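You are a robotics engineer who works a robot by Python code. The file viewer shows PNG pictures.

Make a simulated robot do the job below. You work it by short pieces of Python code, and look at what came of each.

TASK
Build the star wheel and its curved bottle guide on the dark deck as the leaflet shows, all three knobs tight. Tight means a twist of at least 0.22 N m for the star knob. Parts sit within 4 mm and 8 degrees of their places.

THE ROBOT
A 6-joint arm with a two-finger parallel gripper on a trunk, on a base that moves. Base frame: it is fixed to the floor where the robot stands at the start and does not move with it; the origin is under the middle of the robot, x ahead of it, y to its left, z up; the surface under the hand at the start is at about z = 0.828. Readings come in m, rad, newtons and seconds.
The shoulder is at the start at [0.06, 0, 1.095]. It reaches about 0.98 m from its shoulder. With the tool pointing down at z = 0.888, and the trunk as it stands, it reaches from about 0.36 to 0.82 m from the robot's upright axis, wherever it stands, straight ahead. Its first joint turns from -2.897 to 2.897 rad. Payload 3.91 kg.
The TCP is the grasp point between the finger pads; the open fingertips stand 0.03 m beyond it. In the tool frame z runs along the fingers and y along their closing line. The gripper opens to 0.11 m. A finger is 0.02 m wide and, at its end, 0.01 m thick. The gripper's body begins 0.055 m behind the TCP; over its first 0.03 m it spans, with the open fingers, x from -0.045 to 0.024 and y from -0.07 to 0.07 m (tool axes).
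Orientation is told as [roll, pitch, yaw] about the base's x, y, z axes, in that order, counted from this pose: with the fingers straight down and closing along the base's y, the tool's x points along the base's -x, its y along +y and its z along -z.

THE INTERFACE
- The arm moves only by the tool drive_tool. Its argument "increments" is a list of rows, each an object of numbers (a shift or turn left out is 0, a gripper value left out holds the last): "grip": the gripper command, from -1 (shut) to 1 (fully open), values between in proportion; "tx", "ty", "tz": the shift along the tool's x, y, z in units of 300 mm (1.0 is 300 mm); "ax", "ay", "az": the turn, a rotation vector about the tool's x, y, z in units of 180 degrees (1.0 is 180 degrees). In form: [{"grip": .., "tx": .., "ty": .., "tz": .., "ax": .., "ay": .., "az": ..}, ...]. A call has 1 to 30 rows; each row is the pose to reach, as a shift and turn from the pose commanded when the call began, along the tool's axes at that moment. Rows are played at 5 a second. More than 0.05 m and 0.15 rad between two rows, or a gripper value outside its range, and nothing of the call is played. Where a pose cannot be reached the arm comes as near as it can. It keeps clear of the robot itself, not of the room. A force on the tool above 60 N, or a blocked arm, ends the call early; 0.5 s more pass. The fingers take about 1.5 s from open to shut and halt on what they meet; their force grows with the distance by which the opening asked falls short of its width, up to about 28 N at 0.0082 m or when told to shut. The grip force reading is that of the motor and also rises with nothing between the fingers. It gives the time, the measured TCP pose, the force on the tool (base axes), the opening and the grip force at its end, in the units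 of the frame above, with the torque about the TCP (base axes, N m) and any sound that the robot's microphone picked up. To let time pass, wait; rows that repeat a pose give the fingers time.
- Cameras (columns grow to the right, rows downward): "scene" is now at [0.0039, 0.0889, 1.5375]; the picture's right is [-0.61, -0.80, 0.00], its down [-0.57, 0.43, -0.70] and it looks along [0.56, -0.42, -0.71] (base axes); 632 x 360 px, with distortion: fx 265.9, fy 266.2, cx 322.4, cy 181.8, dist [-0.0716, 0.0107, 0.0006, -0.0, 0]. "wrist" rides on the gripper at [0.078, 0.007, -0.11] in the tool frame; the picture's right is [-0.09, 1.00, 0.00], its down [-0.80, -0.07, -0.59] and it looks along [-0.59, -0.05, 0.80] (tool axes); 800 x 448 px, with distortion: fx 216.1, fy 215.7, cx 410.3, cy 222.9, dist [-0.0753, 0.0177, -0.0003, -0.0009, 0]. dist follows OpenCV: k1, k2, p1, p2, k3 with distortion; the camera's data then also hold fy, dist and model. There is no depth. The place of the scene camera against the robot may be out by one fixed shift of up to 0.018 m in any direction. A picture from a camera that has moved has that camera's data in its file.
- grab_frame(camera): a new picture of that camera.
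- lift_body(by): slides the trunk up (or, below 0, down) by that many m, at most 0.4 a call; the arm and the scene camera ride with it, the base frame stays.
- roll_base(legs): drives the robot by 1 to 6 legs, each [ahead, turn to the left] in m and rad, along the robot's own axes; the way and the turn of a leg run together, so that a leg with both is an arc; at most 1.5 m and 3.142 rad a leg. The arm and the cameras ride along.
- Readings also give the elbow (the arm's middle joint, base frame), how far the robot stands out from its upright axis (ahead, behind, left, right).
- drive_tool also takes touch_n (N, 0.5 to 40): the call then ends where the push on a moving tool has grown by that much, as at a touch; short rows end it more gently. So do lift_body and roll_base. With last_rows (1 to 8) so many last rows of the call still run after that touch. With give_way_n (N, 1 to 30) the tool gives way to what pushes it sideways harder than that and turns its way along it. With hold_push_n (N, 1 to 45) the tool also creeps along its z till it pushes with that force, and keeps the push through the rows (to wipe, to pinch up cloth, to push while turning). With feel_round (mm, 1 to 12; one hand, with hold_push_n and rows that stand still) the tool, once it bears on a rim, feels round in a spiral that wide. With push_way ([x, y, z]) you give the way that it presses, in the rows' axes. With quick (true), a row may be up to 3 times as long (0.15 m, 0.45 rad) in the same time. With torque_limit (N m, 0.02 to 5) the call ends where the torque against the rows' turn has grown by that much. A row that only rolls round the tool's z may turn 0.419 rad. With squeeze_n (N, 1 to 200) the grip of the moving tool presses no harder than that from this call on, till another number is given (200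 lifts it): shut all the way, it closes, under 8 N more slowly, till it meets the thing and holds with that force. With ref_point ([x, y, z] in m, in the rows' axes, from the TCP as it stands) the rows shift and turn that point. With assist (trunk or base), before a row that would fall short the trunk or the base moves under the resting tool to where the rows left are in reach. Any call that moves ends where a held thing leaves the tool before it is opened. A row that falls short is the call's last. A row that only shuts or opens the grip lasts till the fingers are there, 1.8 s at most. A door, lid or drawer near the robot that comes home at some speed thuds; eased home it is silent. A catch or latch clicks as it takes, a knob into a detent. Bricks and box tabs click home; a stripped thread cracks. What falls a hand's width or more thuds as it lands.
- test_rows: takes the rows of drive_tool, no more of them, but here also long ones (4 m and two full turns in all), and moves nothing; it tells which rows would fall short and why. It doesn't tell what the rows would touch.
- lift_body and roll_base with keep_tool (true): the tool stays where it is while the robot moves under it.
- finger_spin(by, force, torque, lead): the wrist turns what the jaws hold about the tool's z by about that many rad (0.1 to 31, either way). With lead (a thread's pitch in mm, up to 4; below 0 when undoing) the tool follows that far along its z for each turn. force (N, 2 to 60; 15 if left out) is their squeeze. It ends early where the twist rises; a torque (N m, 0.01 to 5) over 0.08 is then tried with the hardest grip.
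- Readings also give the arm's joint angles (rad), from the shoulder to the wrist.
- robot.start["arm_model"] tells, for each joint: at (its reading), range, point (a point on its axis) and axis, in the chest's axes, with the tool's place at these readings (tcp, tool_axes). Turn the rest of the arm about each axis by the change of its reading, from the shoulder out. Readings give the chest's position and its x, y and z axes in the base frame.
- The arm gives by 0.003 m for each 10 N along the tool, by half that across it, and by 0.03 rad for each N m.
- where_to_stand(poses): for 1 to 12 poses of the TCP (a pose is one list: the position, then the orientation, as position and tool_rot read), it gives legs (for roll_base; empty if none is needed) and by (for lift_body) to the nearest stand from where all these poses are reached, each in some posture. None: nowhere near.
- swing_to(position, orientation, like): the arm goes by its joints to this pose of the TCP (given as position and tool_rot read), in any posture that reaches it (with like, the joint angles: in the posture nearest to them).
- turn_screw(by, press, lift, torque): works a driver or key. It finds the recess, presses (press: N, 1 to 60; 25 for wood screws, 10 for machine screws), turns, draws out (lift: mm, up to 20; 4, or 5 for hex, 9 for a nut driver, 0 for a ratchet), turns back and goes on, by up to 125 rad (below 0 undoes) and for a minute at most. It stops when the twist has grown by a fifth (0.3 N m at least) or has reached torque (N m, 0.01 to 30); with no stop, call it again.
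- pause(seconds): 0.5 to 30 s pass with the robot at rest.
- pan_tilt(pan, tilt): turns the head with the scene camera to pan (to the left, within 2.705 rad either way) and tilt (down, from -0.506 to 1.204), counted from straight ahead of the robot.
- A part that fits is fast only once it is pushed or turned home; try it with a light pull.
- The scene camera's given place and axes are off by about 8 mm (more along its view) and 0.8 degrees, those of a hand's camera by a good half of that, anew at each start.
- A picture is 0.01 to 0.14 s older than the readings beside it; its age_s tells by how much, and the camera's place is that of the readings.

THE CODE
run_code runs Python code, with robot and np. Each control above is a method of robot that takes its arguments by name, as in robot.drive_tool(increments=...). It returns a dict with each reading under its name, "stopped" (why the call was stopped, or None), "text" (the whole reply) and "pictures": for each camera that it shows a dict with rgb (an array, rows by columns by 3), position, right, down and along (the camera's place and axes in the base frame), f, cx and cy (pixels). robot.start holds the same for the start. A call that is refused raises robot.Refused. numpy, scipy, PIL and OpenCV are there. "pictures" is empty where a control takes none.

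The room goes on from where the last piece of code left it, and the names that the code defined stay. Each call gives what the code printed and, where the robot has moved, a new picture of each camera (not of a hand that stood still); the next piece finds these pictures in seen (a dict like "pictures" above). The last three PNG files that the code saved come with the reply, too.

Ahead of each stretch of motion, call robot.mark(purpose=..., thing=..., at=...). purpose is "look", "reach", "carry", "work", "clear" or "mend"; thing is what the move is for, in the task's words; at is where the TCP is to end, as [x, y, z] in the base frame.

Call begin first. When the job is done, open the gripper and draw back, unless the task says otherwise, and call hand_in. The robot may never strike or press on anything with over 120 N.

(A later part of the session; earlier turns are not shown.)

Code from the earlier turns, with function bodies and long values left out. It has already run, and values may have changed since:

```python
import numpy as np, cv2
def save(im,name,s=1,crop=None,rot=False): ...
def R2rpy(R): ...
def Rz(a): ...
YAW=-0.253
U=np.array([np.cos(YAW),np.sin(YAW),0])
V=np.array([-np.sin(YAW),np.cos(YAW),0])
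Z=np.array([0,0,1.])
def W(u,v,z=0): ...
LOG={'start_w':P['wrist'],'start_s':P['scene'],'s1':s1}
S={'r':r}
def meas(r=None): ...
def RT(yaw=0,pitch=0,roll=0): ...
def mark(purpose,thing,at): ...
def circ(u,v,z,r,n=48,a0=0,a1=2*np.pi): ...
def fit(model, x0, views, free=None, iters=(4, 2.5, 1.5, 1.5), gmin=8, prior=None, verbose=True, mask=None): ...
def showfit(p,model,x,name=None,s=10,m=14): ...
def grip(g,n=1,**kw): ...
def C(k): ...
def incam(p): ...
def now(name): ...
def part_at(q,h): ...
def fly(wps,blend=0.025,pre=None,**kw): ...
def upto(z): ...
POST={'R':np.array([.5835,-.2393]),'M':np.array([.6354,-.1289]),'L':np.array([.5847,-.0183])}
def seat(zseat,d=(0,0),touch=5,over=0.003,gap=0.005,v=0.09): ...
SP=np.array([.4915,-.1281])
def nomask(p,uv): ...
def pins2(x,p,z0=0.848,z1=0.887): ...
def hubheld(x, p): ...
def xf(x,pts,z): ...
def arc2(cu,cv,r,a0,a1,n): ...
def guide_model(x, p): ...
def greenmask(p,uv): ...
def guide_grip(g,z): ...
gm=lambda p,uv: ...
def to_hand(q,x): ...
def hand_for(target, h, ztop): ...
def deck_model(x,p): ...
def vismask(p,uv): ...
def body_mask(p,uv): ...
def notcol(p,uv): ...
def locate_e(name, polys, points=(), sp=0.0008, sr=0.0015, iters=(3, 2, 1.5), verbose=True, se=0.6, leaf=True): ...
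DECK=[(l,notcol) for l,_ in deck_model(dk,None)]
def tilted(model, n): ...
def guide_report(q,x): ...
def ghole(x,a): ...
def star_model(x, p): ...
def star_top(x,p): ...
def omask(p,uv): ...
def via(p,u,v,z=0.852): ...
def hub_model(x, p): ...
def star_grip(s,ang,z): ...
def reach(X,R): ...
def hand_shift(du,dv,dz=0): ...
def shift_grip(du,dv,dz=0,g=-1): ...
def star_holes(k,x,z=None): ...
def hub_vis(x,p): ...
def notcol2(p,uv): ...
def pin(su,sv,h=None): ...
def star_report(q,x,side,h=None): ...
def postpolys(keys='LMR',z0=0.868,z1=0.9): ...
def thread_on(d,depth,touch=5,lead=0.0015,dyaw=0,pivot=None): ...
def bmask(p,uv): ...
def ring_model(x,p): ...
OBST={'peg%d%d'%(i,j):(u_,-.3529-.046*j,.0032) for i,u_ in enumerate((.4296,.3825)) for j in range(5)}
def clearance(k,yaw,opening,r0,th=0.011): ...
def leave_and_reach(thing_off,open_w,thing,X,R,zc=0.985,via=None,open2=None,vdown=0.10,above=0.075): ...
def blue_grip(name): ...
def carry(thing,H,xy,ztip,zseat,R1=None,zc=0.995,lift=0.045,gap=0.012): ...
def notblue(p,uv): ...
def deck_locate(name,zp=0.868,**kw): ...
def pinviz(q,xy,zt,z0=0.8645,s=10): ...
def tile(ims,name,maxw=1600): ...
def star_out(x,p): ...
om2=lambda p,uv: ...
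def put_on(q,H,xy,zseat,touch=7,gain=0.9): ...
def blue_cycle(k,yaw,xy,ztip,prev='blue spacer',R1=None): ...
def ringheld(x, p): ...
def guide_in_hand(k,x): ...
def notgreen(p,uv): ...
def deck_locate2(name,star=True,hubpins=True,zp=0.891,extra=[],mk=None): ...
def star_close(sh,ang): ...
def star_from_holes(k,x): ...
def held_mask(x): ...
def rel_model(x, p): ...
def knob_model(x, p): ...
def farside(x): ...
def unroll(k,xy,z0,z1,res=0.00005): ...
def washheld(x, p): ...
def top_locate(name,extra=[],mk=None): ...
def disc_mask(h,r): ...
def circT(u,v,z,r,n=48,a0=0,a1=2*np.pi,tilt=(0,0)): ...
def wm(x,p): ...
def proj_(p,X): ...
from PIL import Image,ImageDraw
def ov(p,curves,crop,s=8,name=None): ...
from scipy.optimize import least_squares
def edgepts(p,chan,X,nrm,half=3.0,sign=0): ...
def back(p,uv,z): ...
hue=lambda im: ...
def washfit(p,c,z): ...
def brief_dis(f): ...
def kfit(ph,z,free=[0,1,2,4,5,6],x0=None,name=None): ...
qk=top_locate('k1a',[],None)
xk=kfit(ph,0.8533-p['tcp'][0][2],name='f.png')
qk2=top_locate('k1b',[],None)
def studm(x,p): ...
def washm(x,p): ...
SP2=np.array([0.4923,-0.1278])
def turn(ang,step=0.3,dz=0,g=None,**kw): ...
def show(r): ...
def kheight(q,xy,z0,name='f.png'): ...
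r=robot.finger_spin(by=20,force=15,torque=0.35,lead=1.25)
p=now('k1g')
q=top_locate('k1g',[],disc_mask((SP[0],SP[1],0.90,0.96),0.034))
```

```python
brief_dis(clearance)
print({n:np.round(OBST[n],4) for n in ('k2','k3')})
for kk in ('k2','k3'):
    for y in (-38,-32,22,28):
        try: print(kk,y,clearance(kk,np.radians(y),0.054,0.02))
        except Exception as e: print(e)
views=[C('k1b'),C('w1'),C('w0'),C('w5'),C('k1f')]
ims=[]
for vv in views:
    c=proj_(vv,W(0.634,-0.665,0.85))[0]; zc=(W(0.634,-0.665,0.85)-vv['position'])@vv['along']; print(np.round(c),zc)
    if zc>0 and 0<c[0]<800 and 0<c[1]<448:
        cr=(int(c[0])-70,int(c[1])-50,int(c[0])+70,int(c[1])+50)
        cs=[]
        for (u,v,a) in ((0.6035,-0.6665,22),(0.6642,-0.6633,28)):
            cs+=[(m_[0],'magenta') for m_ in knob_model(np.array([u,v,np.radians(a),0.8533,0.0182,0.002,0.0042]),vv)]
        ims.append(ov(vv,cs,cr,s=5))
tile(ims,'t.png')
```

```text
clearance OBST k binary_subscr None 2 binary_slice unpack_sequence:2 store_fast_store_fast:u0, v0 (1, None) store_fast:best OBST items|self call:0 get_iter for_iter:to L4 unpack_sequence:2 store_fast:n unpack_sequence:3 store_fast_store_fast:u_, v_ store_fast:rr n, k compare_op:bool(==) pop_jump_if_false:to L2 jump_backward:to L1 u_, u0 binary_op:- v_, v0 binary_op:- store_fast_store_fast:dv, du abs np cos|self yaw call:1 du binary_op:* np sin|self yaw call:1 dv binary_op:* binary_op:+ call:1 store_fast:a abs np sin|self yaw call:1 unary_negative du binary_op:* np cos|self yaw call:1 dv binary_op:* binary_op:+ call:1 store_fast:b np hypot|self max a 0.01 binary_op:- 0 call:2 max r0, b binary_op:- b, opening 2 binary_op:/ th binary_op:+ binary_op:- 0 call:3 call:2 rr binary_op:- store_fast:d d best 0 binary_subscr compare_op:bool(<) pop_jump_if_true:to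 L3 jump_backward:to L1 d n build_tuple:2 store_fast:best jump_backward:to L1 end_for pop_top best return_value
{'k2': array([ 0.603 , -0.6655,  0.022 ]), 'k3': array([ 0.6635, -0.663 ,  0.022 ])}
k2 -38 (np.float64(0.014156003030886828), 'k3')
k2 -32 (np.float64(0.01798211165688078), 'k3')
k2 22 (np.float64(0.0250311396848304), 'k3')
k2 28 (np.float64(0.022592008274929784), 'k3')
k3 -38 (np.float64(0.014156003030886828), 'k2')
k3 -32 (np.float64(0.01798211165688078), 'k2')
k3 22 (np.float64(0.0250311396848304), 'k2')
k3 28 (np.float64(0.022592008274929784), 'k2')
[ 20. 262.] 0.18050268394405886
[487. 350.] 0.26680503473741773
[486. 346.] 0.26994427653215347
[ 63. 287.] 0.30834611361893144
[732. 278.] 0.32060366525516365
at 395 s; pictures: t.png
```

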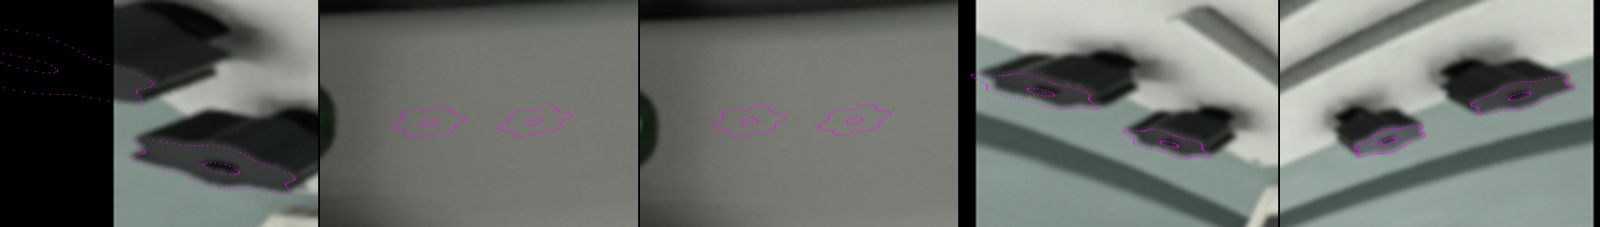

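```python
def back2(p,uv,z,x0=(0.7,-0.5)):
    return np.round(least_squares(lambda x:proj_(p,W(x[0],x[1],z))[0]-np.array(uv),x0,x_scale=0.01).x*1000)
pp=C('k1g'); save(pp['rgb'],'a.png',2)
pp=C('w5')
cs=[]
for u in (0.72,0.76,0.80):
    cs.append((np.array([W(u,v,0.822) for v in np.arange(-0.8,-0.1,0.01)]),{0.72:'red',0.76:'blue',0.80:'lime'}[u]))
cs.append((np.array([W(u,-0.6633,0.822) for u in np.arange(0.6,0.85,0.005)]),'yellow'))
ov(pp,cs,(0,220,330,448),s=4,name='b.png')
print([k for k in LOG.keys()][:60])
```

```text
['start_w', 'start_s', 's1', 'stand_w', 'stand_s', 'leafA', 'leafB', 'r1a', 'r1b', 'r1c', 'r1d', 'r1e', 'r1f', 'r1g', 'r2a', 'r2b', 'r2c', 'r2d', 'r2e', 'r2f', 'r3a', 'r3b', 'r3c', 'r3d', 'h1', 'h2', 'h3', 'h4', 'h5', 'g1a', 'g1b', 'g1c', 'g1s', 'g1d', 'g1e', 'sa1', 'sa2', 'sa3', 'sa4', 'sa5', 'sc1', 'sc2', 'sc3', 'sc4', 'sc5', 'b11', 'b12', 'b13', 'b14', 'b61', 'b62', 'b63', 'b64', 'b51', 'b52', 'b53', 'b54', 'b21', 'b22', 'b23']
at 395 s; pictures: a.png, b.png
```

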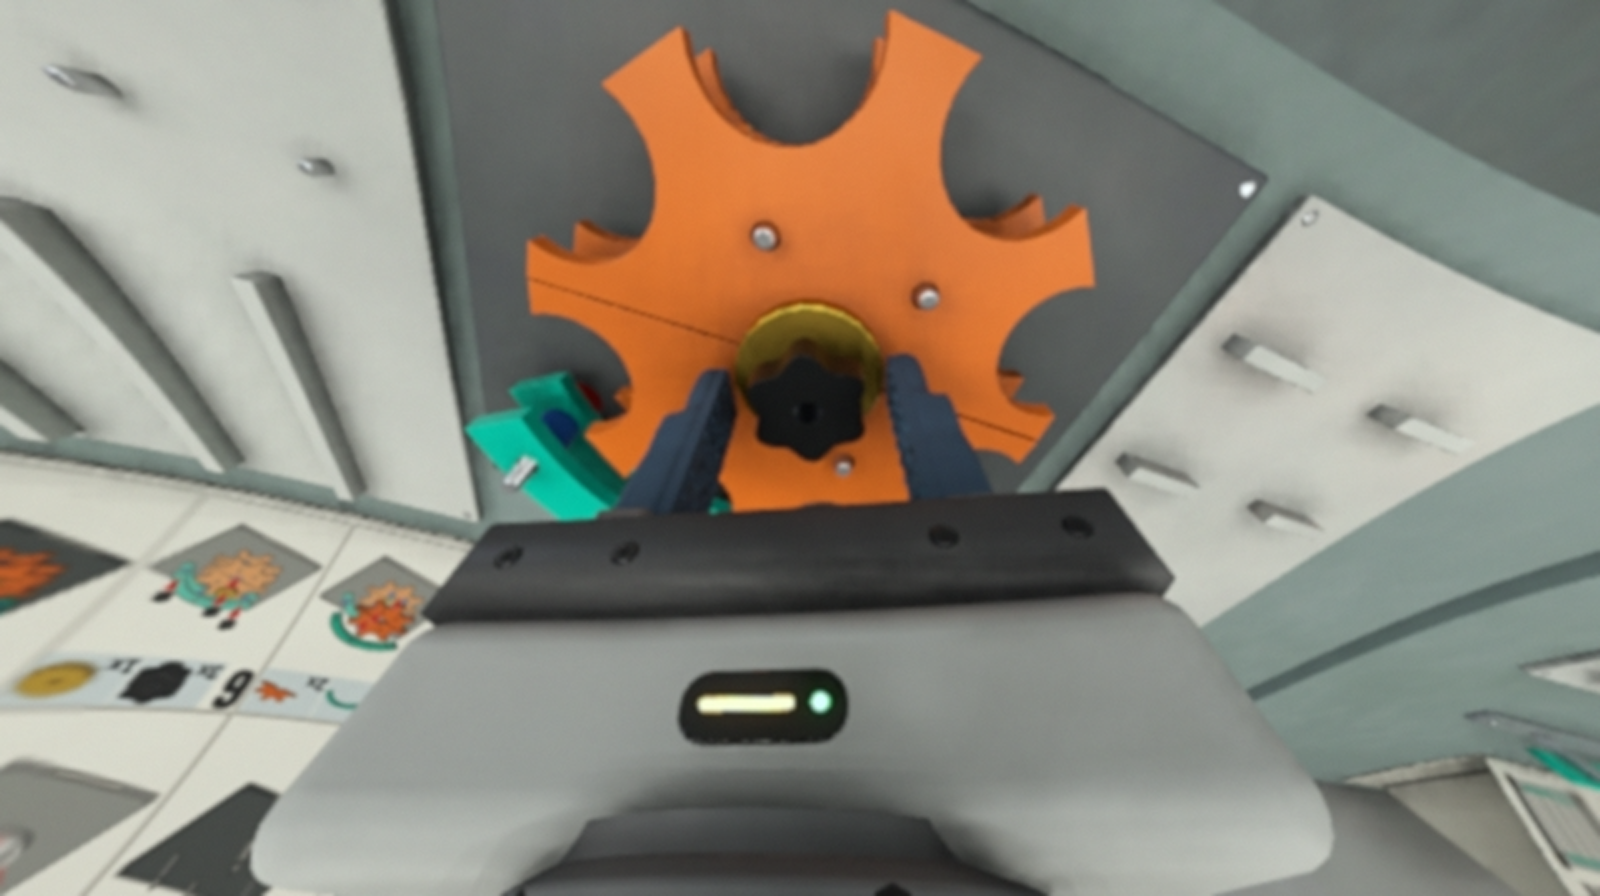

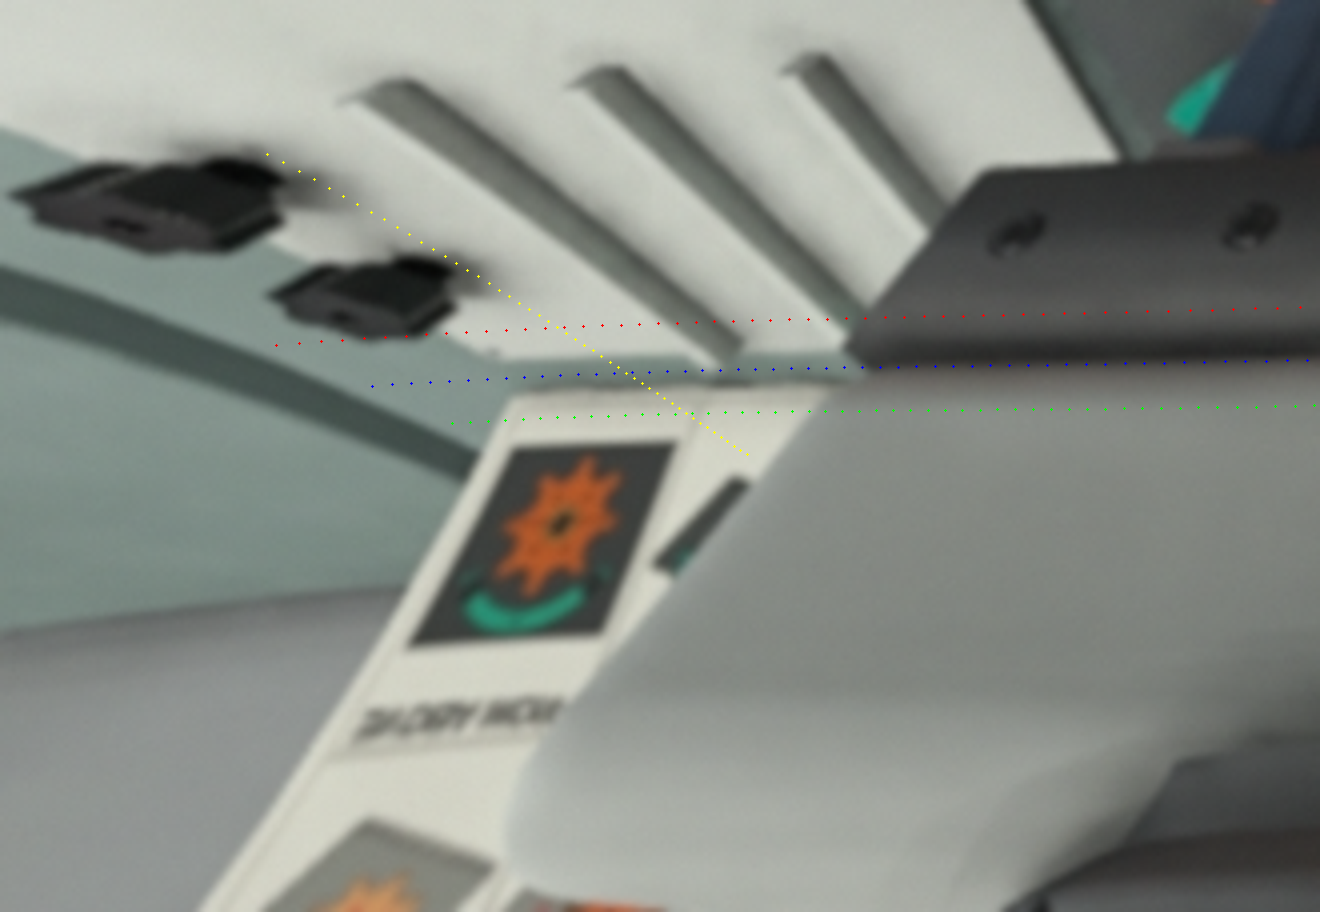

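```python
k=np.array([0.6035,-0.6665]); R1=RT(np.radians(22)); X=W(*k,0.866)
mark('reach','guide knob',X)
Rc=S['cmd'][1]
r=fly([(upto(0.99),Rc),(W(k[0]-0.008,k[1]+0.04,0.975),R1),(W(*k,0.935),R1),(X,R1,0.09)])
p=now('k2a'); ph=incam(p)
xk=kfit(ph,0.8533-p['tcp'][0][2],name='f.png')
```

```text
rows 20
t=399.7 uvz [ 603.1 -667.5  866.2] rpy [ 0.004 -0.003  0.387] F [ 0.  -0.5  0.4] M [-0.01  0.02  0.02] w 0.0545 gf 0.0 q [0.784, 1.025, 0.0, 1.21, 0.005, 0.906, -1.187] chest z 1.0951
   meas-cmd mm [-0.4 -1.   0.2] mrad [ 4.8 -1.3  3. ]
   mid uvz [ 602.4 -667.8  865.7] rpy [  2.9  -3.3 387.1]  minus cmd [-1.1 -1.3 -0.3] [ 4.  -1.9  3.2]
   fit [  0.19   0.46 -39.21 -12.42  18.06   1.97   4.06] n 121 med|e| 0.16
at 400 s; pictures: scene, wrist, f.png
```

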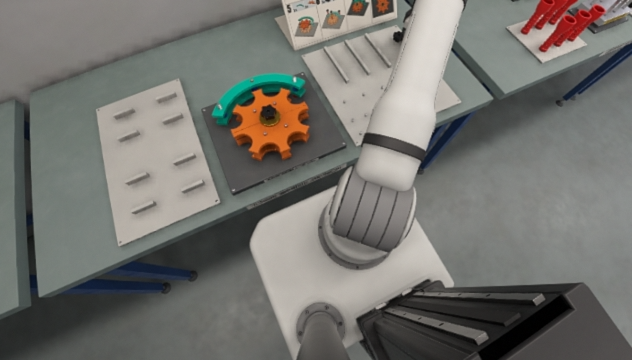

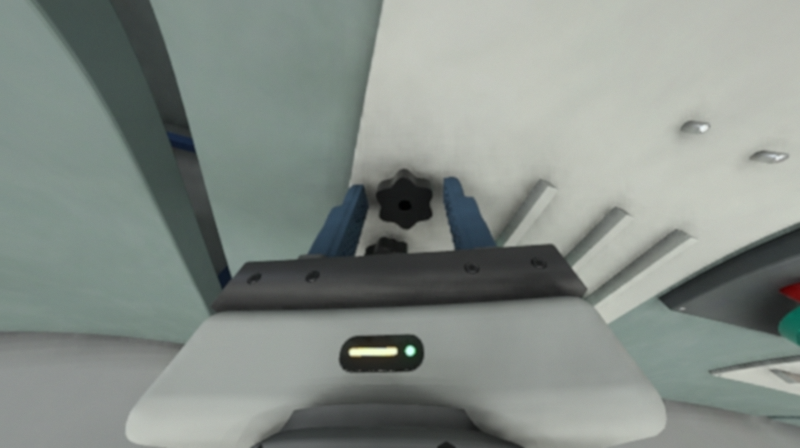

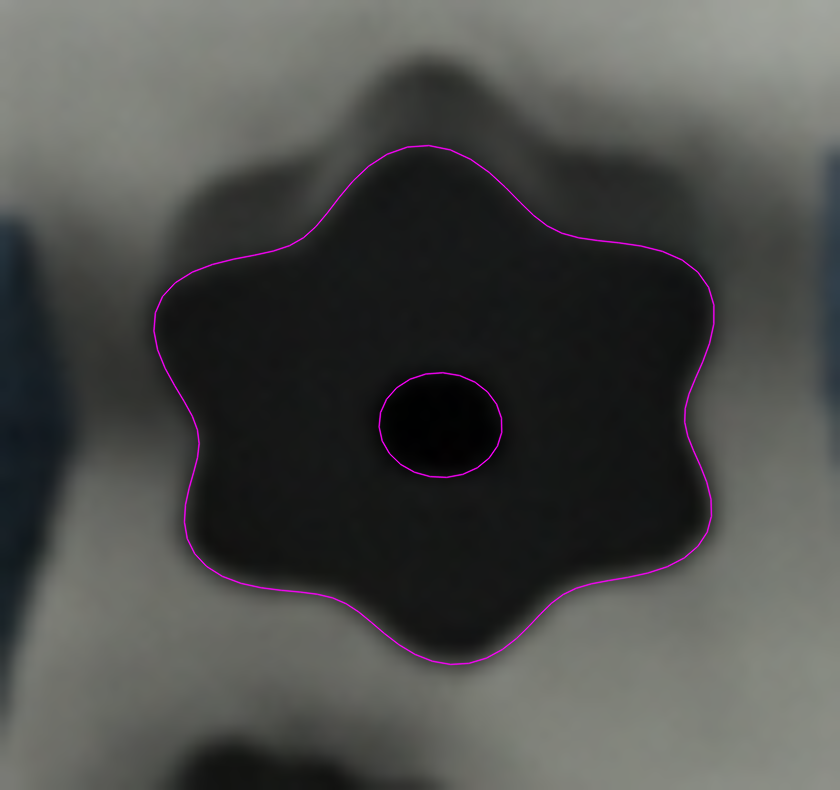

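```python
r=grip(-1)
p=now('k2b'); ph=incam(p)
xk=kfit(ph,0.8533-p['tcp'][0][2])
H=(xk[0],xk[1],0.8283-p['tcp'][0][2]); print(np.round(np.array(H)*1000,1))
mk=disc_mask((SP[0],SP[1],0.90,0.96),0.034)
LV={n:top_locate(n,[],mk) for n in ('k1c','k1d','k1e','k1f','k1g')}
LV['k1a']=qk; LV['k1b']=qk2
for n in ('sd4','sb4','sd3','sb3','g2c','g2d'): LV[n]=C(n)
for kk in 'LR':
    ims=[]
    for n,vv in LV.items():
        Xp=W(*POST[kk],0.909); c=proj_(vv,Xp)[0]; zc=(Xp-vv['position'])@vv['along']
        if zc>0.03 and 10<c[0]<790 and 10<c[1]<260+(200 if n in('k1a','k1b') else 0):
            h=int(216*0.022/zc); cr=(int(c[0])-h,int(c[1])-h,int(c[0])+h,int(c[1])+h)
            im=Image.fromarray(ov(vv,[(circ(*POST[kk],0.917,0.004,20),'red'),(circ(*POST[kk],0.8997,0.004,20),'blue')],cr,s=max(2,200//h))).resize((400,400))
            ImageDraw.Draw(im).text((5,5),n,fill='yellow'); ims.append(np.array(im))
    while len(ims)%4: ims.append(np.zeros((400,400,3),np.uint8))
    Image.fromarray(np.vstack([np.hstack(ims[i:i+4]) for i in range(0,len(ims),4)])).save(kk+'.png')
```

```text
t=400.4 uvz [ 603.5 -667.6  866.5] rpy [ 0.004 -0.003  0.387] F [-0.1 -0.1 -0.3] M [-0.02  0.   -0.01] w 0.0357 gf 27.9 q [0.782, 1.026, 0.0, 1.208, 0.005, 0.908, -1.185] chest z 1.0951
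   >> mean force: [-0.02, 0.25, 0.04]
   meas-cmd mm [ 0.  -1.1  0.5] mrad [ 4.8 -1.3  3. ]
   mid uvz [ 602.9 -667.9  866. ] rpy [  2.9  -3.1 387.2]  minus cmd [-0.6 -1.4  0. ] [ 3.9 -1.8  3.2]
   fit [  0.57  -0.03   3.69 -12.7   18.02   2.02   3.98] n 106 med|e| 0.11
[  0.6  -0.  -37.7]
   located [ 492.7 -127.9  967.3] rpy [  4.2   1.4 384.8]
   located [ 492.6 -127.9  960.2] rpy [  3.9   1.4 384.6]
   located [ 492.8 -128.   949.6] rpy [-5.8000e+00 -7.0000e-01 -2.6146e+03]
   located [ 492.6 -127.6  945.8] rpy [    4.2     3.6 -2455.4]
   located [ 492.2 -127.9  943.5] rpy [ -2.   -4.7 419.8]
at 400 s; pictures: scene, wrist, L.png, R.png
```

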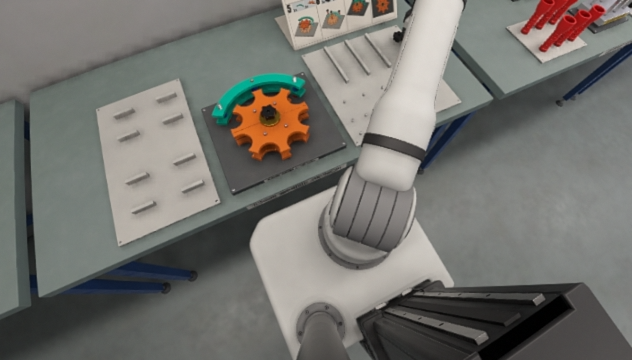

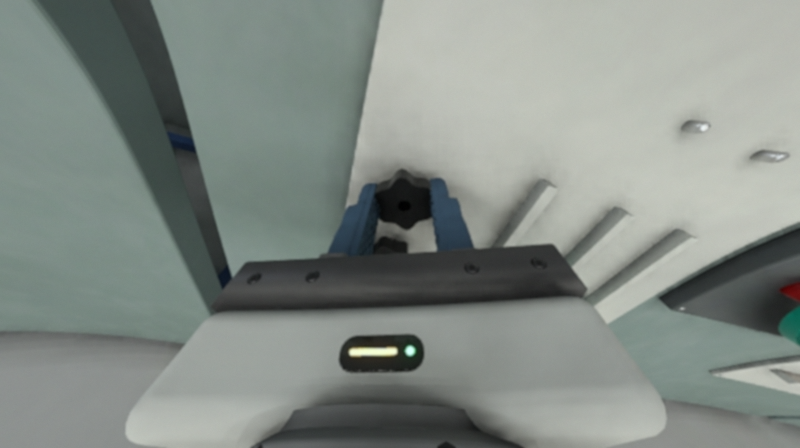

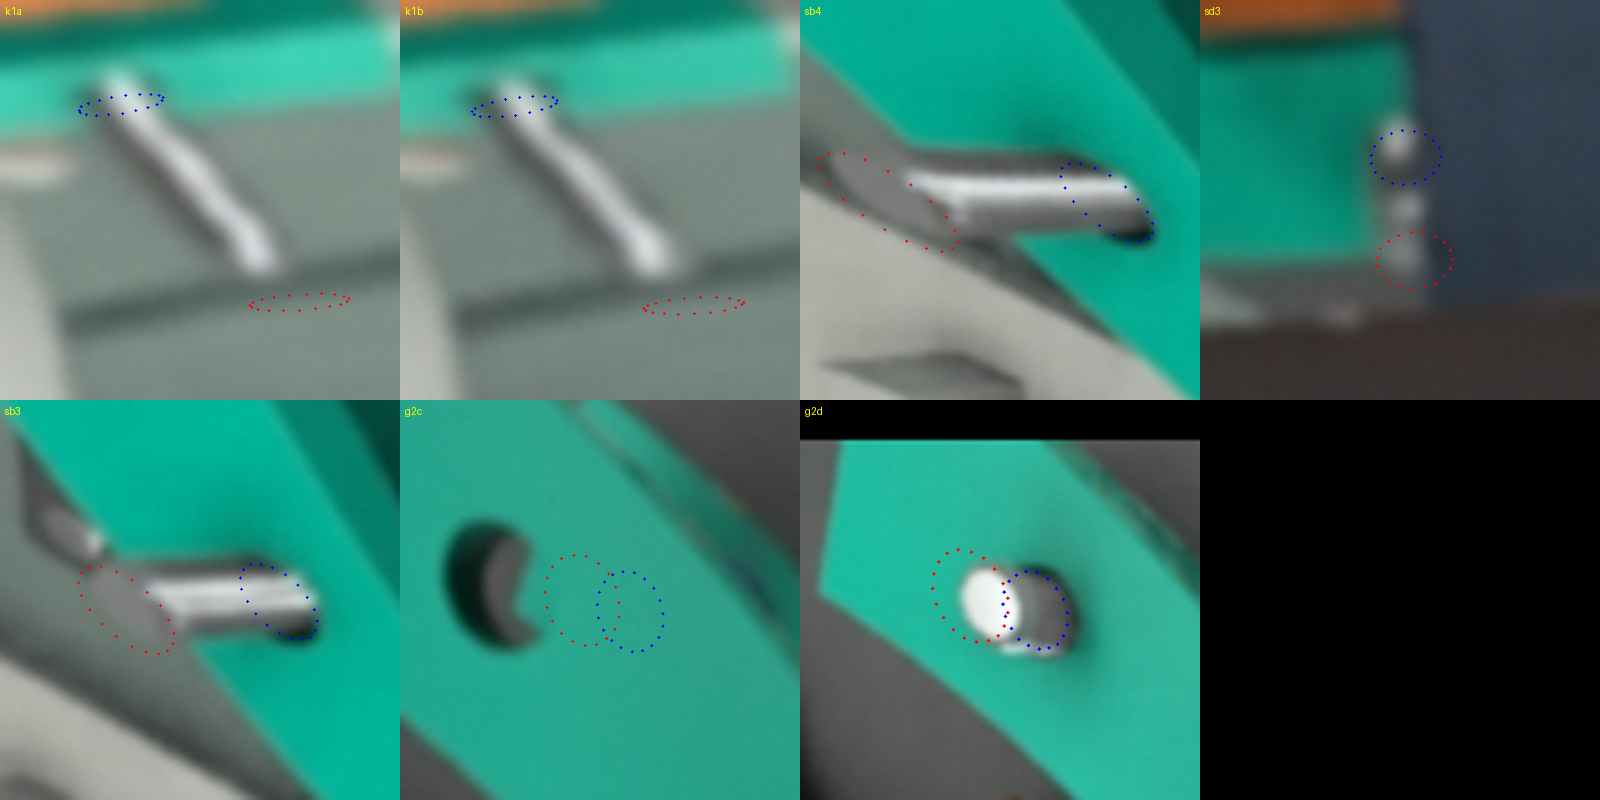

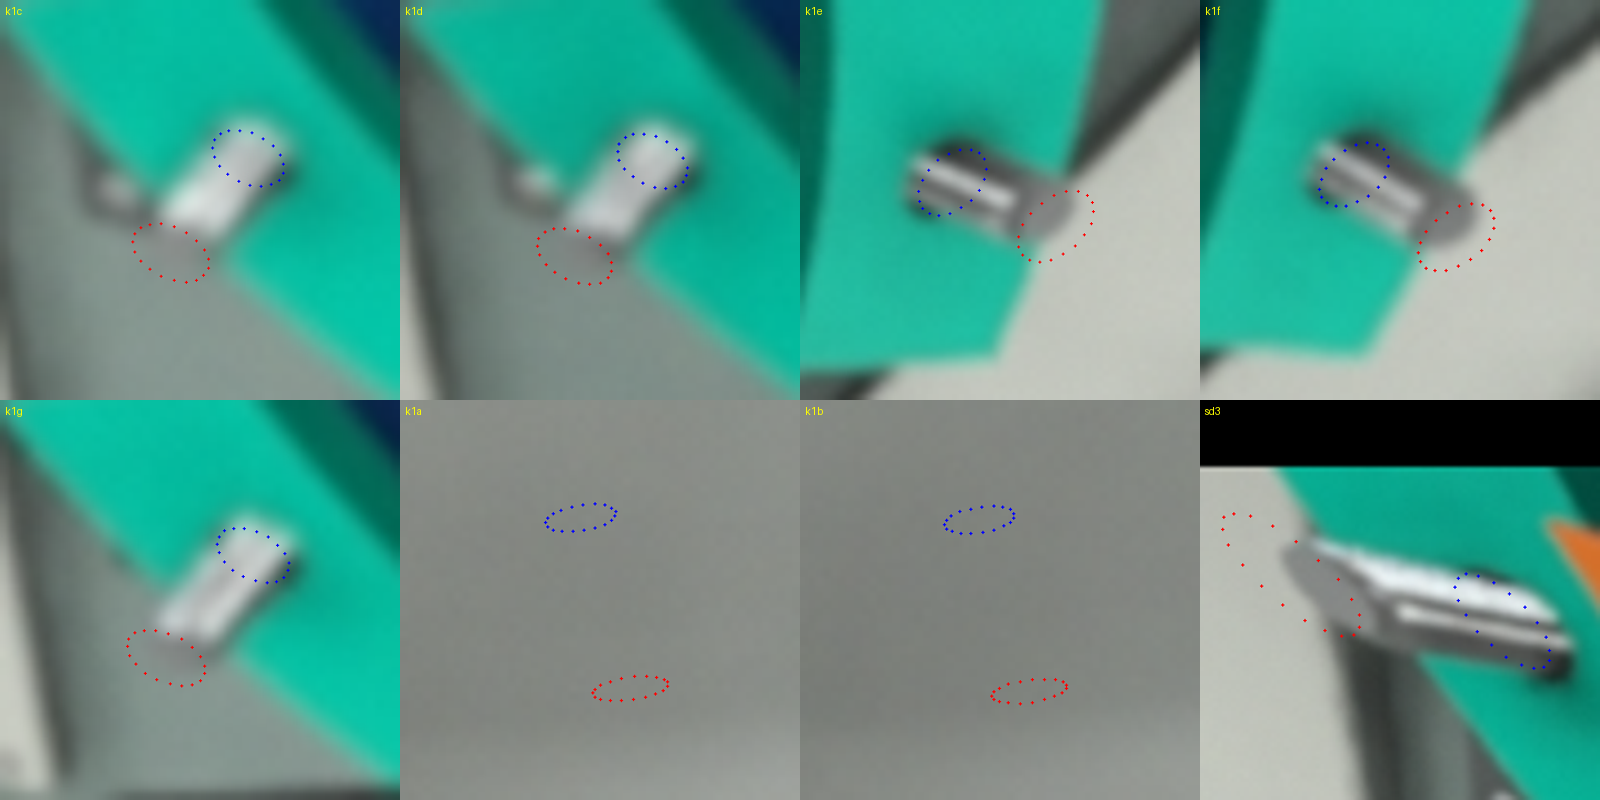

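```python
PL=np.array(POST['L'])
r=carry('guide knob',H,PL,0.9158,0.8997,R1=RT(np.radians(22)),zc=0.995,gap=0.009)
p=now('k2c'); ph=incam(p)
xk2=kfit(ph,xk[3])
m1=disc_mask((SP[0],SP[1],0.90,0.935),0.030)
q=top_locate('k2c',[],m1)
print(np.round(part_at(q,H)*1000,1))
save(p['rgb'],'a.png',2)
```

```text
rows 20
t=404.8 uvz [585.  -18.9 962.6] rpy [ 0.004 -0.003  0.387] F [ 0.5  0.3 -0.8] M [-0.02 -0.05 -0.03] w 0.0352 gf 28.0 q [-0.363, 0.485, 0.0, 1.97, 0.002, 0.682, -0.038] chest z 1.0951
   meas-cmd mm [ 0.3 -0.1  0.1] mrad [ 4.8 -1.3  3. ]
   mid uvz [584.4 -18.6 962.5] rpy [  2.6  -4.  387.6]  minus cmd [-0.4  0.2 -0. ] [ 3.9 -2.8  3.6]
   fit [ -0.18  -0.22   9.64 -12.7   18.71   1.84   2.99] n 58 med|e| 0.22
   located [583.9 -18.3 963. ] rpy [  2.5  -3.8 384.8]
[584.6 -18.  925.3]
at 405 s; pictures: scene, wrist, a.png
```

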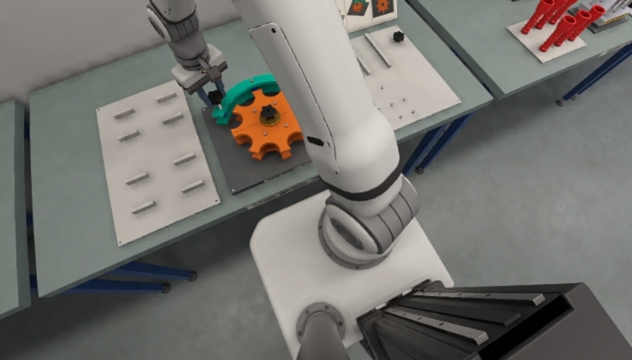

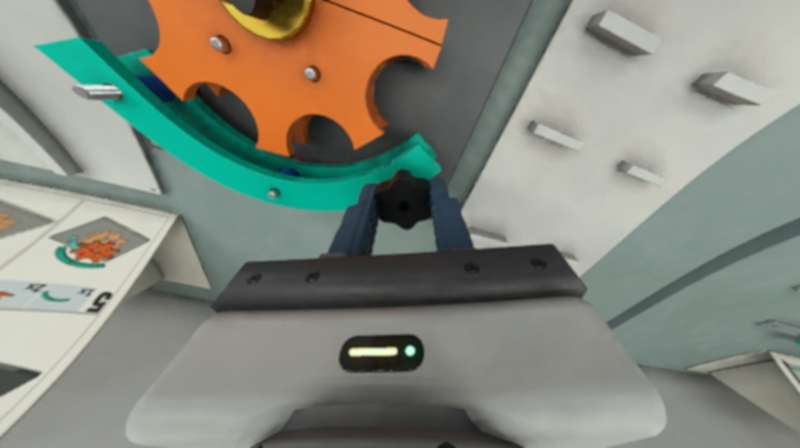

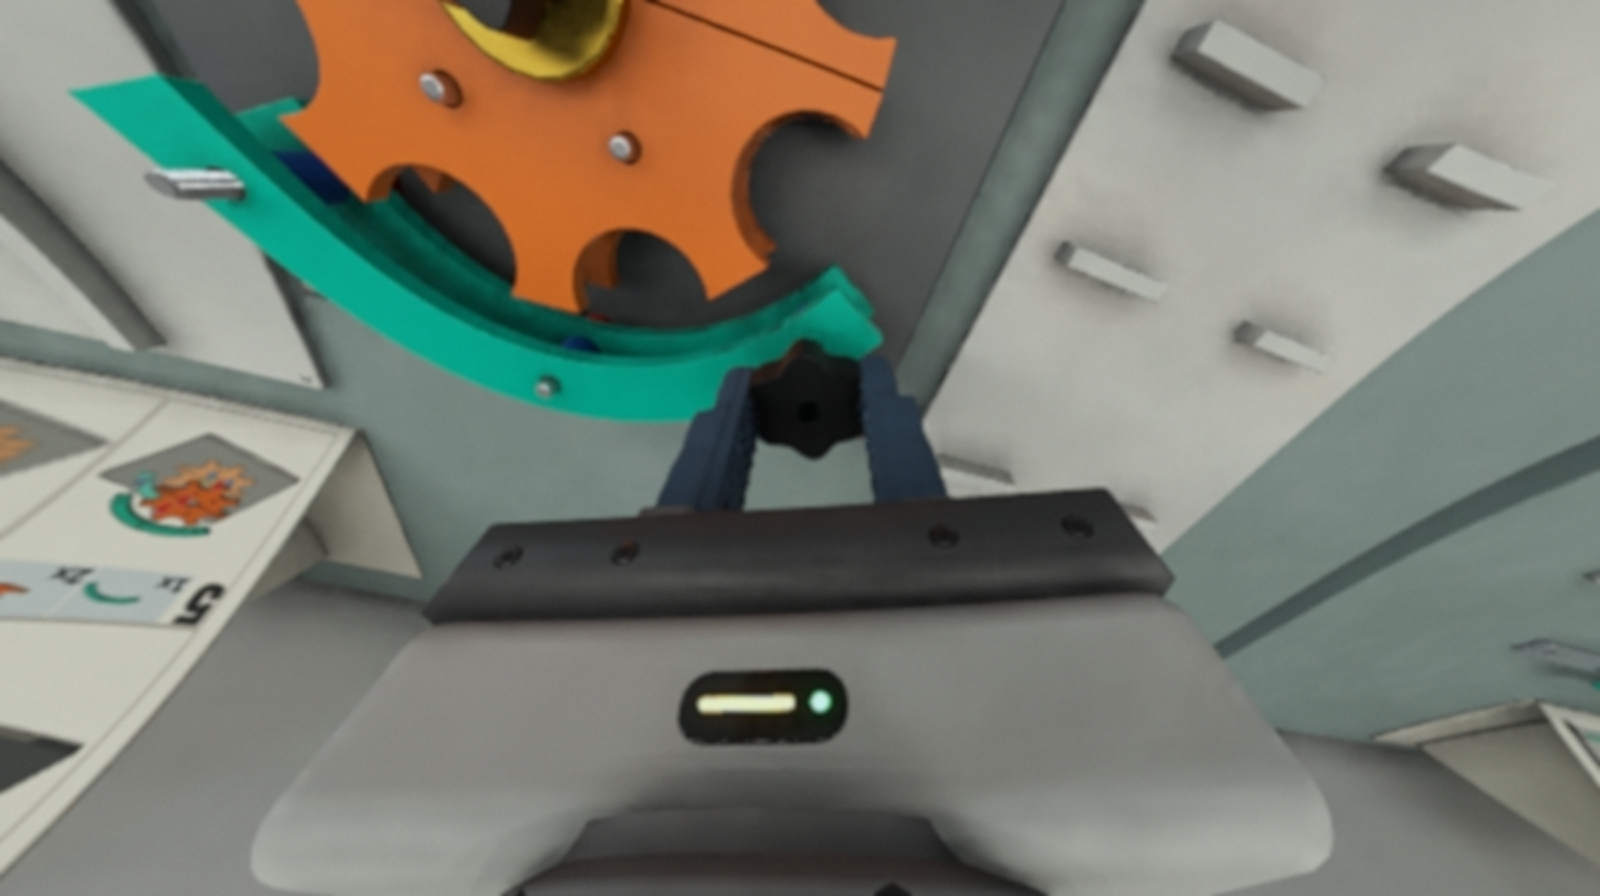

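```python
a=ov(ph,[(m_[0],'magenta') for m_ in knob_model(xk,ph)],(365,165,445,235),s=8)
b=ov(q,[(circ(*POST['M'],0.9055,0.004,20),'red'),(circ(*POST['M'],0.8997,0.004,20),'blue')],(255,178,295,213),s=16)
c=ov(q,[(circ(*POST['R'],0.9158,0.004,20),'red'),(circ(*POST['R'],0.8997,0.004,20),'blue')],(60,57,140,127),s=8)
Image.fromarray(np.hstack([a,b,c])).save('a.png')
ov(q,[(l,'red') for l,_ in DECK]+[(circ(*pin(a_,b_),0.9045,0.0032,14),'blue') for a_ in (1,-1) for b_ in (1,-1)],(100,0,560,260),s=3,name='b.png');
```

```text
at 405 s; pictures: a.png, b.png
```

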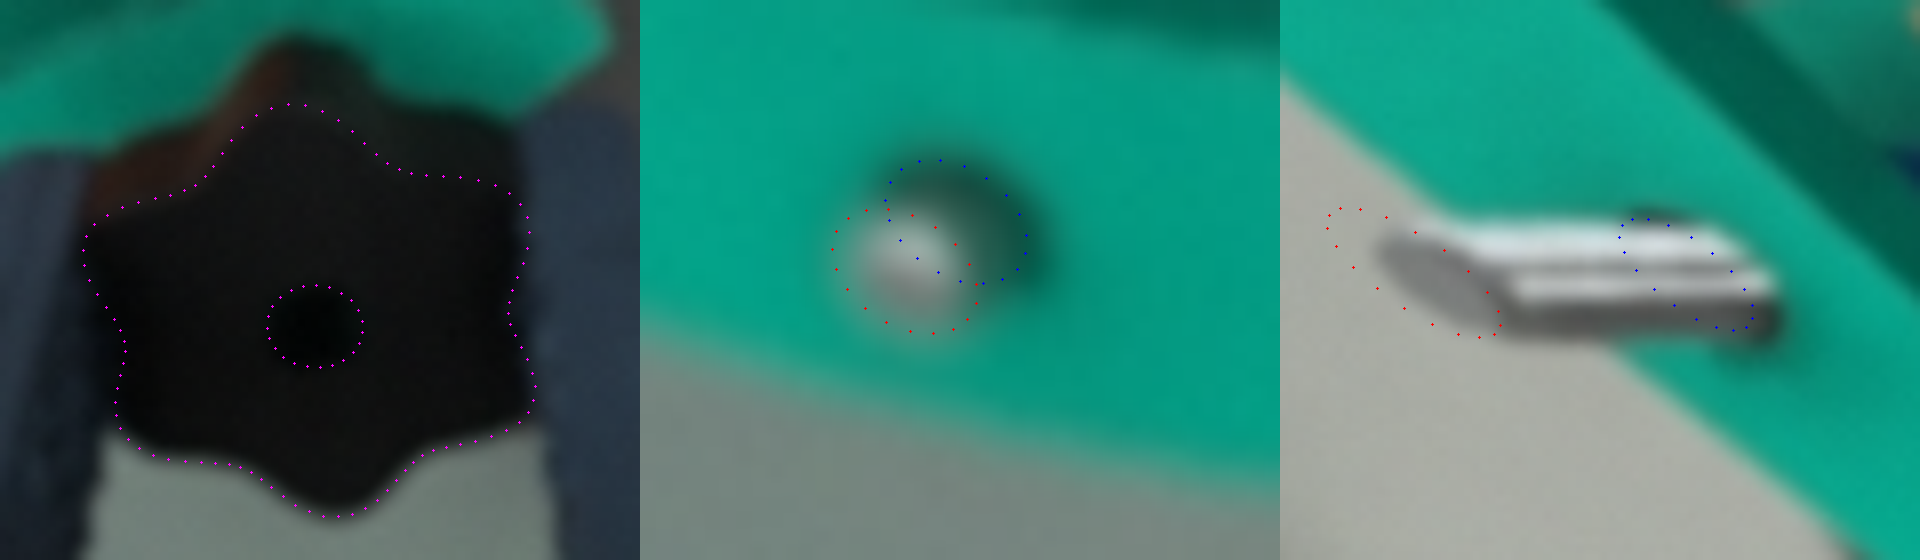

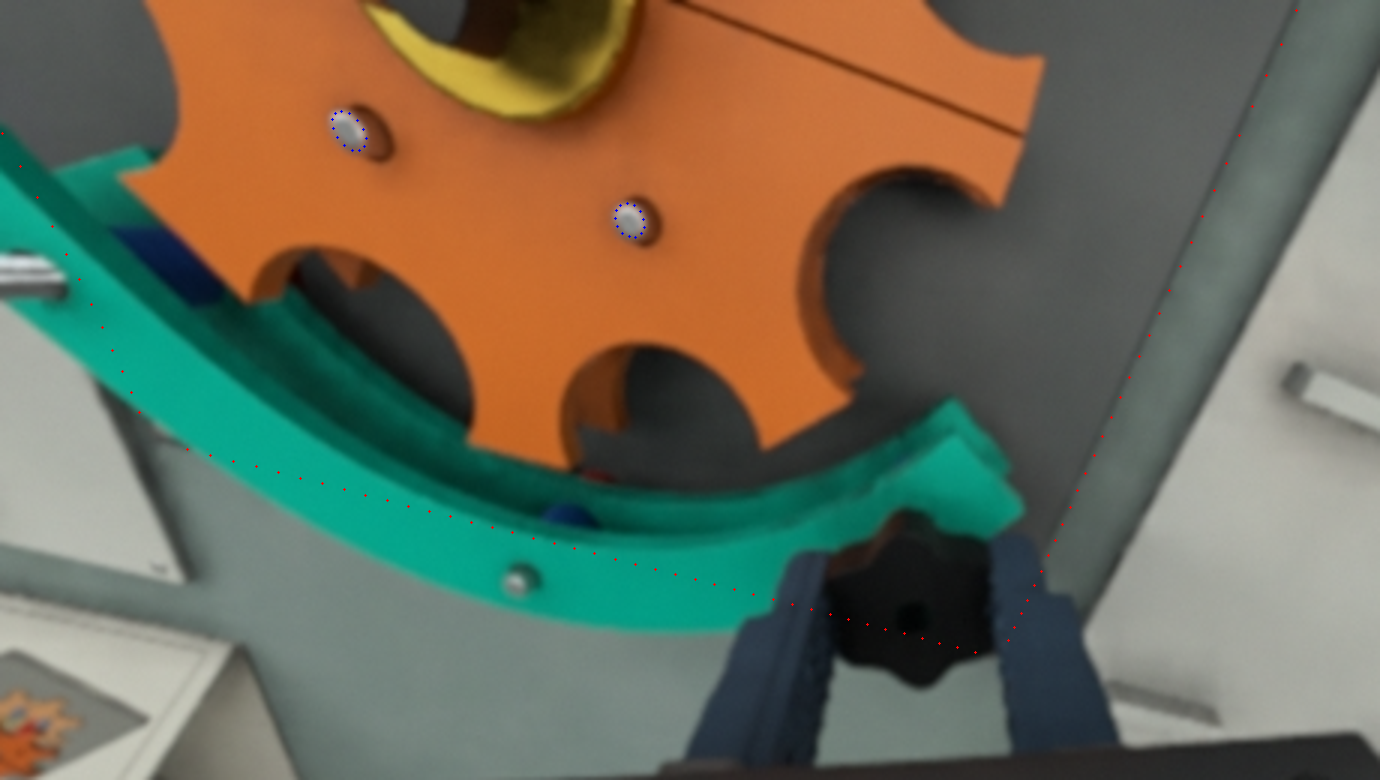

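```python
r=thread_on((0.0002,0.0),0.022,touch=4,lead=0.002)
zb=r['position'][2]+H[2]; print('bottom z',round(zb*1000,1))
if zb<0.9175:
    mark('work','guide knob',W(*PL,0.8997-H[2]))
    r=turn(2.8,hold_push_n=5,torque_limit=0.25)
    show(r)
    p=now('k2d')
    q=top_locate('k2d',[],m1)
    print(np.round(part_at(q,H)*1000,1))
    ph=incam(p); ov(ph,[(m_[0],'magenta') for m_ in knob_model(xk,ph)],(355,145,455,235),s=8,name='a.png')
```

```text
t=406.6 uvz [584.4 -19.  943.6] rpy [ 0.004 -0.003  0.387] F [-0.7  0.6  0.8] M [ 0.02  0.01 -0.01] w 0.0352 gf 27.9 q [-0.361, 0.524, 0.0, 1.976, 0.002, 0.639, -0.04] chest z 1.0951
   >> stopped in row 5: the force on the tool changed by as much as was asked; the commanded pose now lies on the row's line, as far along as the tool got
   meas-cmd mm [-0.6 -0.2  0.1] mrad [ 4.8 -1.3  3. ]
bottom z 905.9
clock: 409.1 | position: [0.5634, -0.1634, 0.9429] | tool_rot: [0.002, 0.0, -2.668] | ft_force: [6.1, 3.9, 5.2] | moment: [-0.01, 0.08, 0.02] | width: 0.0355 | finger_force: 27.6 | joint angles: [-0.363, 0.529, 0.0, 1.969, -0.002, 0.642, 2.766] | joints allow a turn about the tool's z of: [0.175, -5.76]
   uvz [586.4 -17.2 942.9] F [4.9 5.3 5.2]
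   mid uvz [586.9 -17.9 942.3] rpy [ 2.7000e+00  4.0000e-01 -2.4136e+03]  minus cmd [ 0.5 -0.7 -0.6] [-0.2 -0.8  1.4]
   located [587.6 -17.1 942.8] rpy [ 3.0000e+00  7.0000e-01 -2.4101e+03]
[587.3 -17.5 905.1]
at 409 s; pictures: scene, wrist, a.png
```

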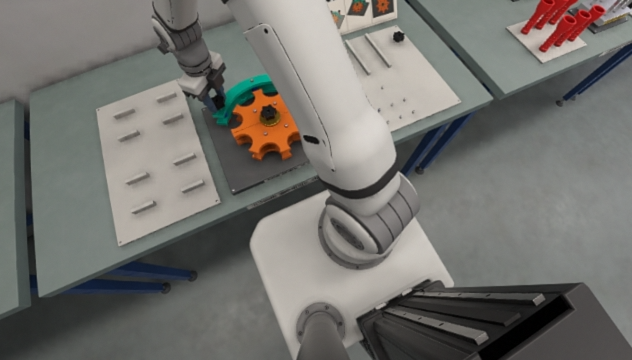

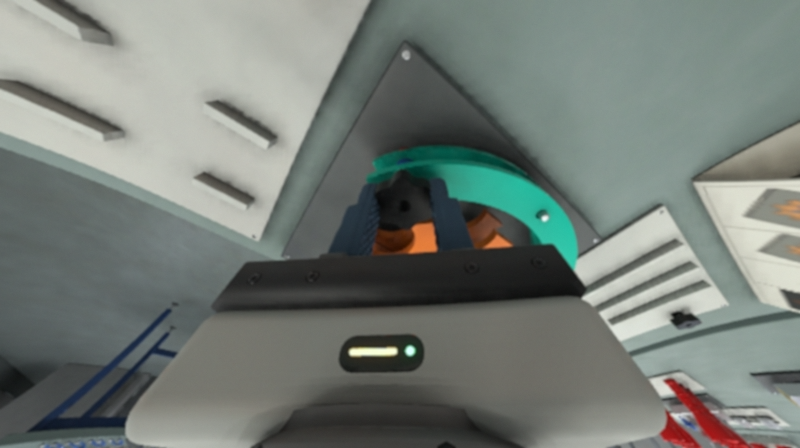

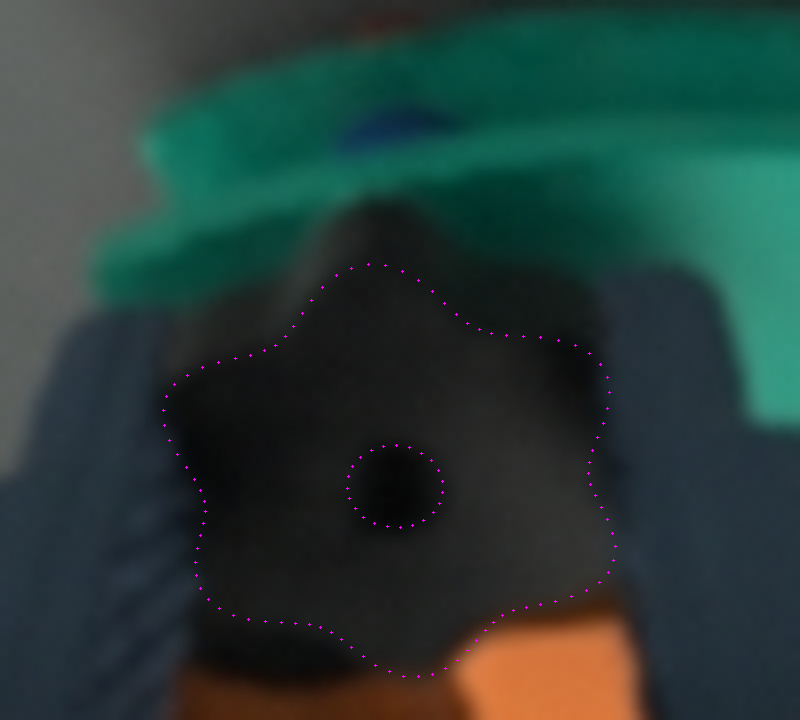

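```python
def nudge(du,dv,dz=0,**kw):
    R=meas(S['r'])[1]; t=R.T@(du*U+dv*V+dz*Z)/0.3
    r=robot.drive_tool(increments=[{'tx':t[0],'ty':t[1],'tz':t[2]}],**kw); S['r']=r; S['cmd']=meas(r); return r
r=nudge(0.0009,0.0006); show(r)
r=robot.finger_spin(by=31,force=15,torque=0.35,lead=1.25)
S['r']=r; S['cmd']=meas(r)
show(r)
p=now('k2e')
q=top_locate('k2e',[],m1)
ph=incam(p); ov(ph,[(m_[0],'magenta') for m_ in knob_model(xk,ph)],(355,145,455,235),s=8,name='a.png');
```

```text
clock: 409.4 | position: [0.5634, -0.1634, 0.9429] | tool_rot: [0.002, 0.0, -2.668] | ft_force: [2.4, 4.8, 5.2] | moment: [0.0, 0.07, 0.06] | width: 0.0356 | finger_force: 28.2 | joint angles: [-0.363, 0.529, 0.0, 1.967, -0.002, 0.644, 2.766] | joints allow a turn about the tool's z of: [0.175, -5.76]
   uvz [586.4 -17.2 942.9] F [1.1 5.2 5.2]
clock: 467.9 | position: [0.5628, -0.1652, 0.9389] | tool_rot: [-0.013, 0.001, -2.505] | ft_force: [-0.4, -0.4, -0.2] | mean force: [-0.09, -0.06, -0.02] | moment: [0.04, 0.0, 0.03] | width: 0.0548 | finger_force: 0.0 | joint angles: [-0.358, 0.539, 0.0, 1.965, 0.019, 0.644, 2.581] | fingers rolled: 15.533 | strokes: 6
   uvz [586.2 -19.1 938.9] F [-0.3 -0.5 -0.2]
   mid uvz [586.6 -18.6 938.2] rpy [-1.3400e+01  3.0000e-01 -2.2525e+03]  minus cmd [ 0.3  0.5 -0.7] [-0.3  0.7 -0.5]
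   located [585.5 -18.2 938.1] rpy [-1.3800e+01  7.0000e-01 -2.2546e+03]
at 468 s; pictures: scene, wrist, a.png
```

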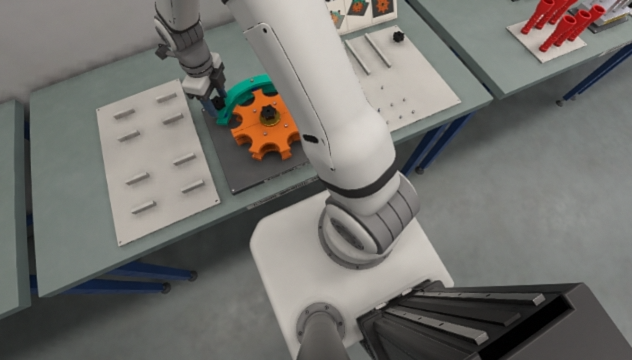

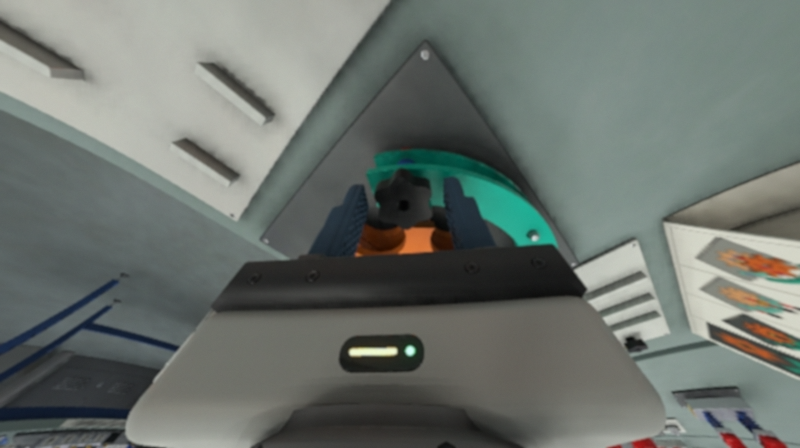

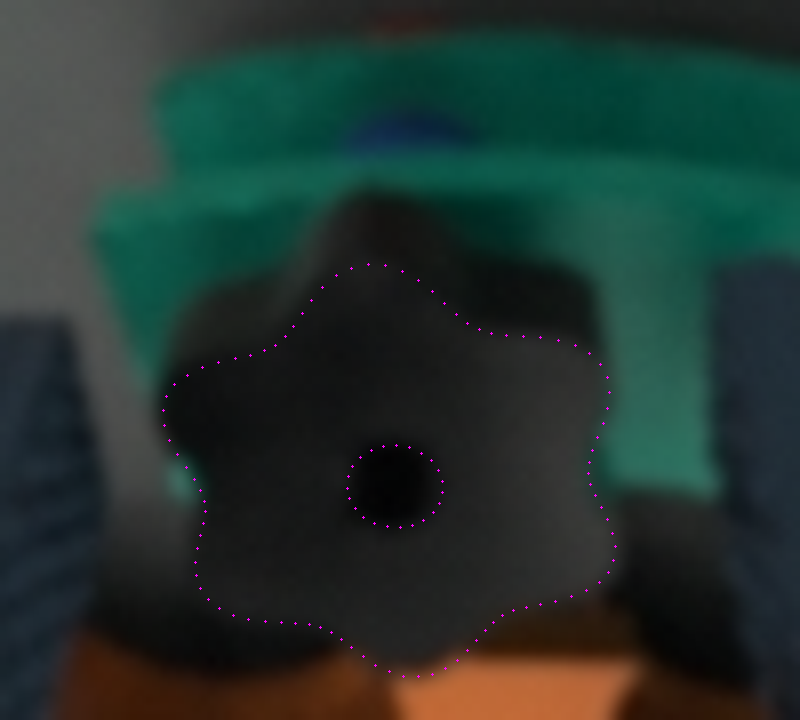

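```python
r=robot.finger_spin(by=20,force=15,torque=0.35,lead=1.25)
S['r']=r; S['cmd']=meas(r)
show(r)
p=now('k2f')
q=top_locate('k2f',[],m1)
x=kheight(q,(0.5853,-0.0183),0.925)
ph=incam(p); ov(ph,[(m_[0],'magenta') for m_ in knob_model(xk,ph)],(355,145,455,235),s=8,name='a.png');
```

```text
clock: 512.0 | position: [0.5628, -0.1643, 0.9361] | tool_rot: [0.004, 0.002, 0.569] | ft_force: [0.3, -0.1, -0.3] | mean force: [-0.22, 0.05, -0.3] | moment: [0.03, 0.03, 0.02] | width: 0.0544 | finger_force: 0.1 | joint angles: [-0.361, 0.543, 0.0, 1.969, 0.005, 0.634, -0.476] | fingers rolled: 7.226 | strokes: 5 | stopped: the twist at the wrist rose to the torque asked for
   uvz [586.  -18.2 936.1] F [ 0.3 -0.  -0.3]
   mid uvz [585.6 -17.4 935.2] rpy [  4.7   2.4 821. ]  minus cmd [-0.4  0.8 -0.9] [ 0.1  0.8 -1. ]
   located [585.9 -17.6 936.1] rpy [  5.5   3.2 821.8]
   fit [585.01 -18.3  799.69 925.94  18.27   2.     4.2 ] n 95 med|e| 0.17
   fit [584.52 -18.7  799.54 926.98  18.1    2.     4.2 ] n 95 med|e| 0.18
at 512 s; pictures: scene, wrist, f.png, a.png
```

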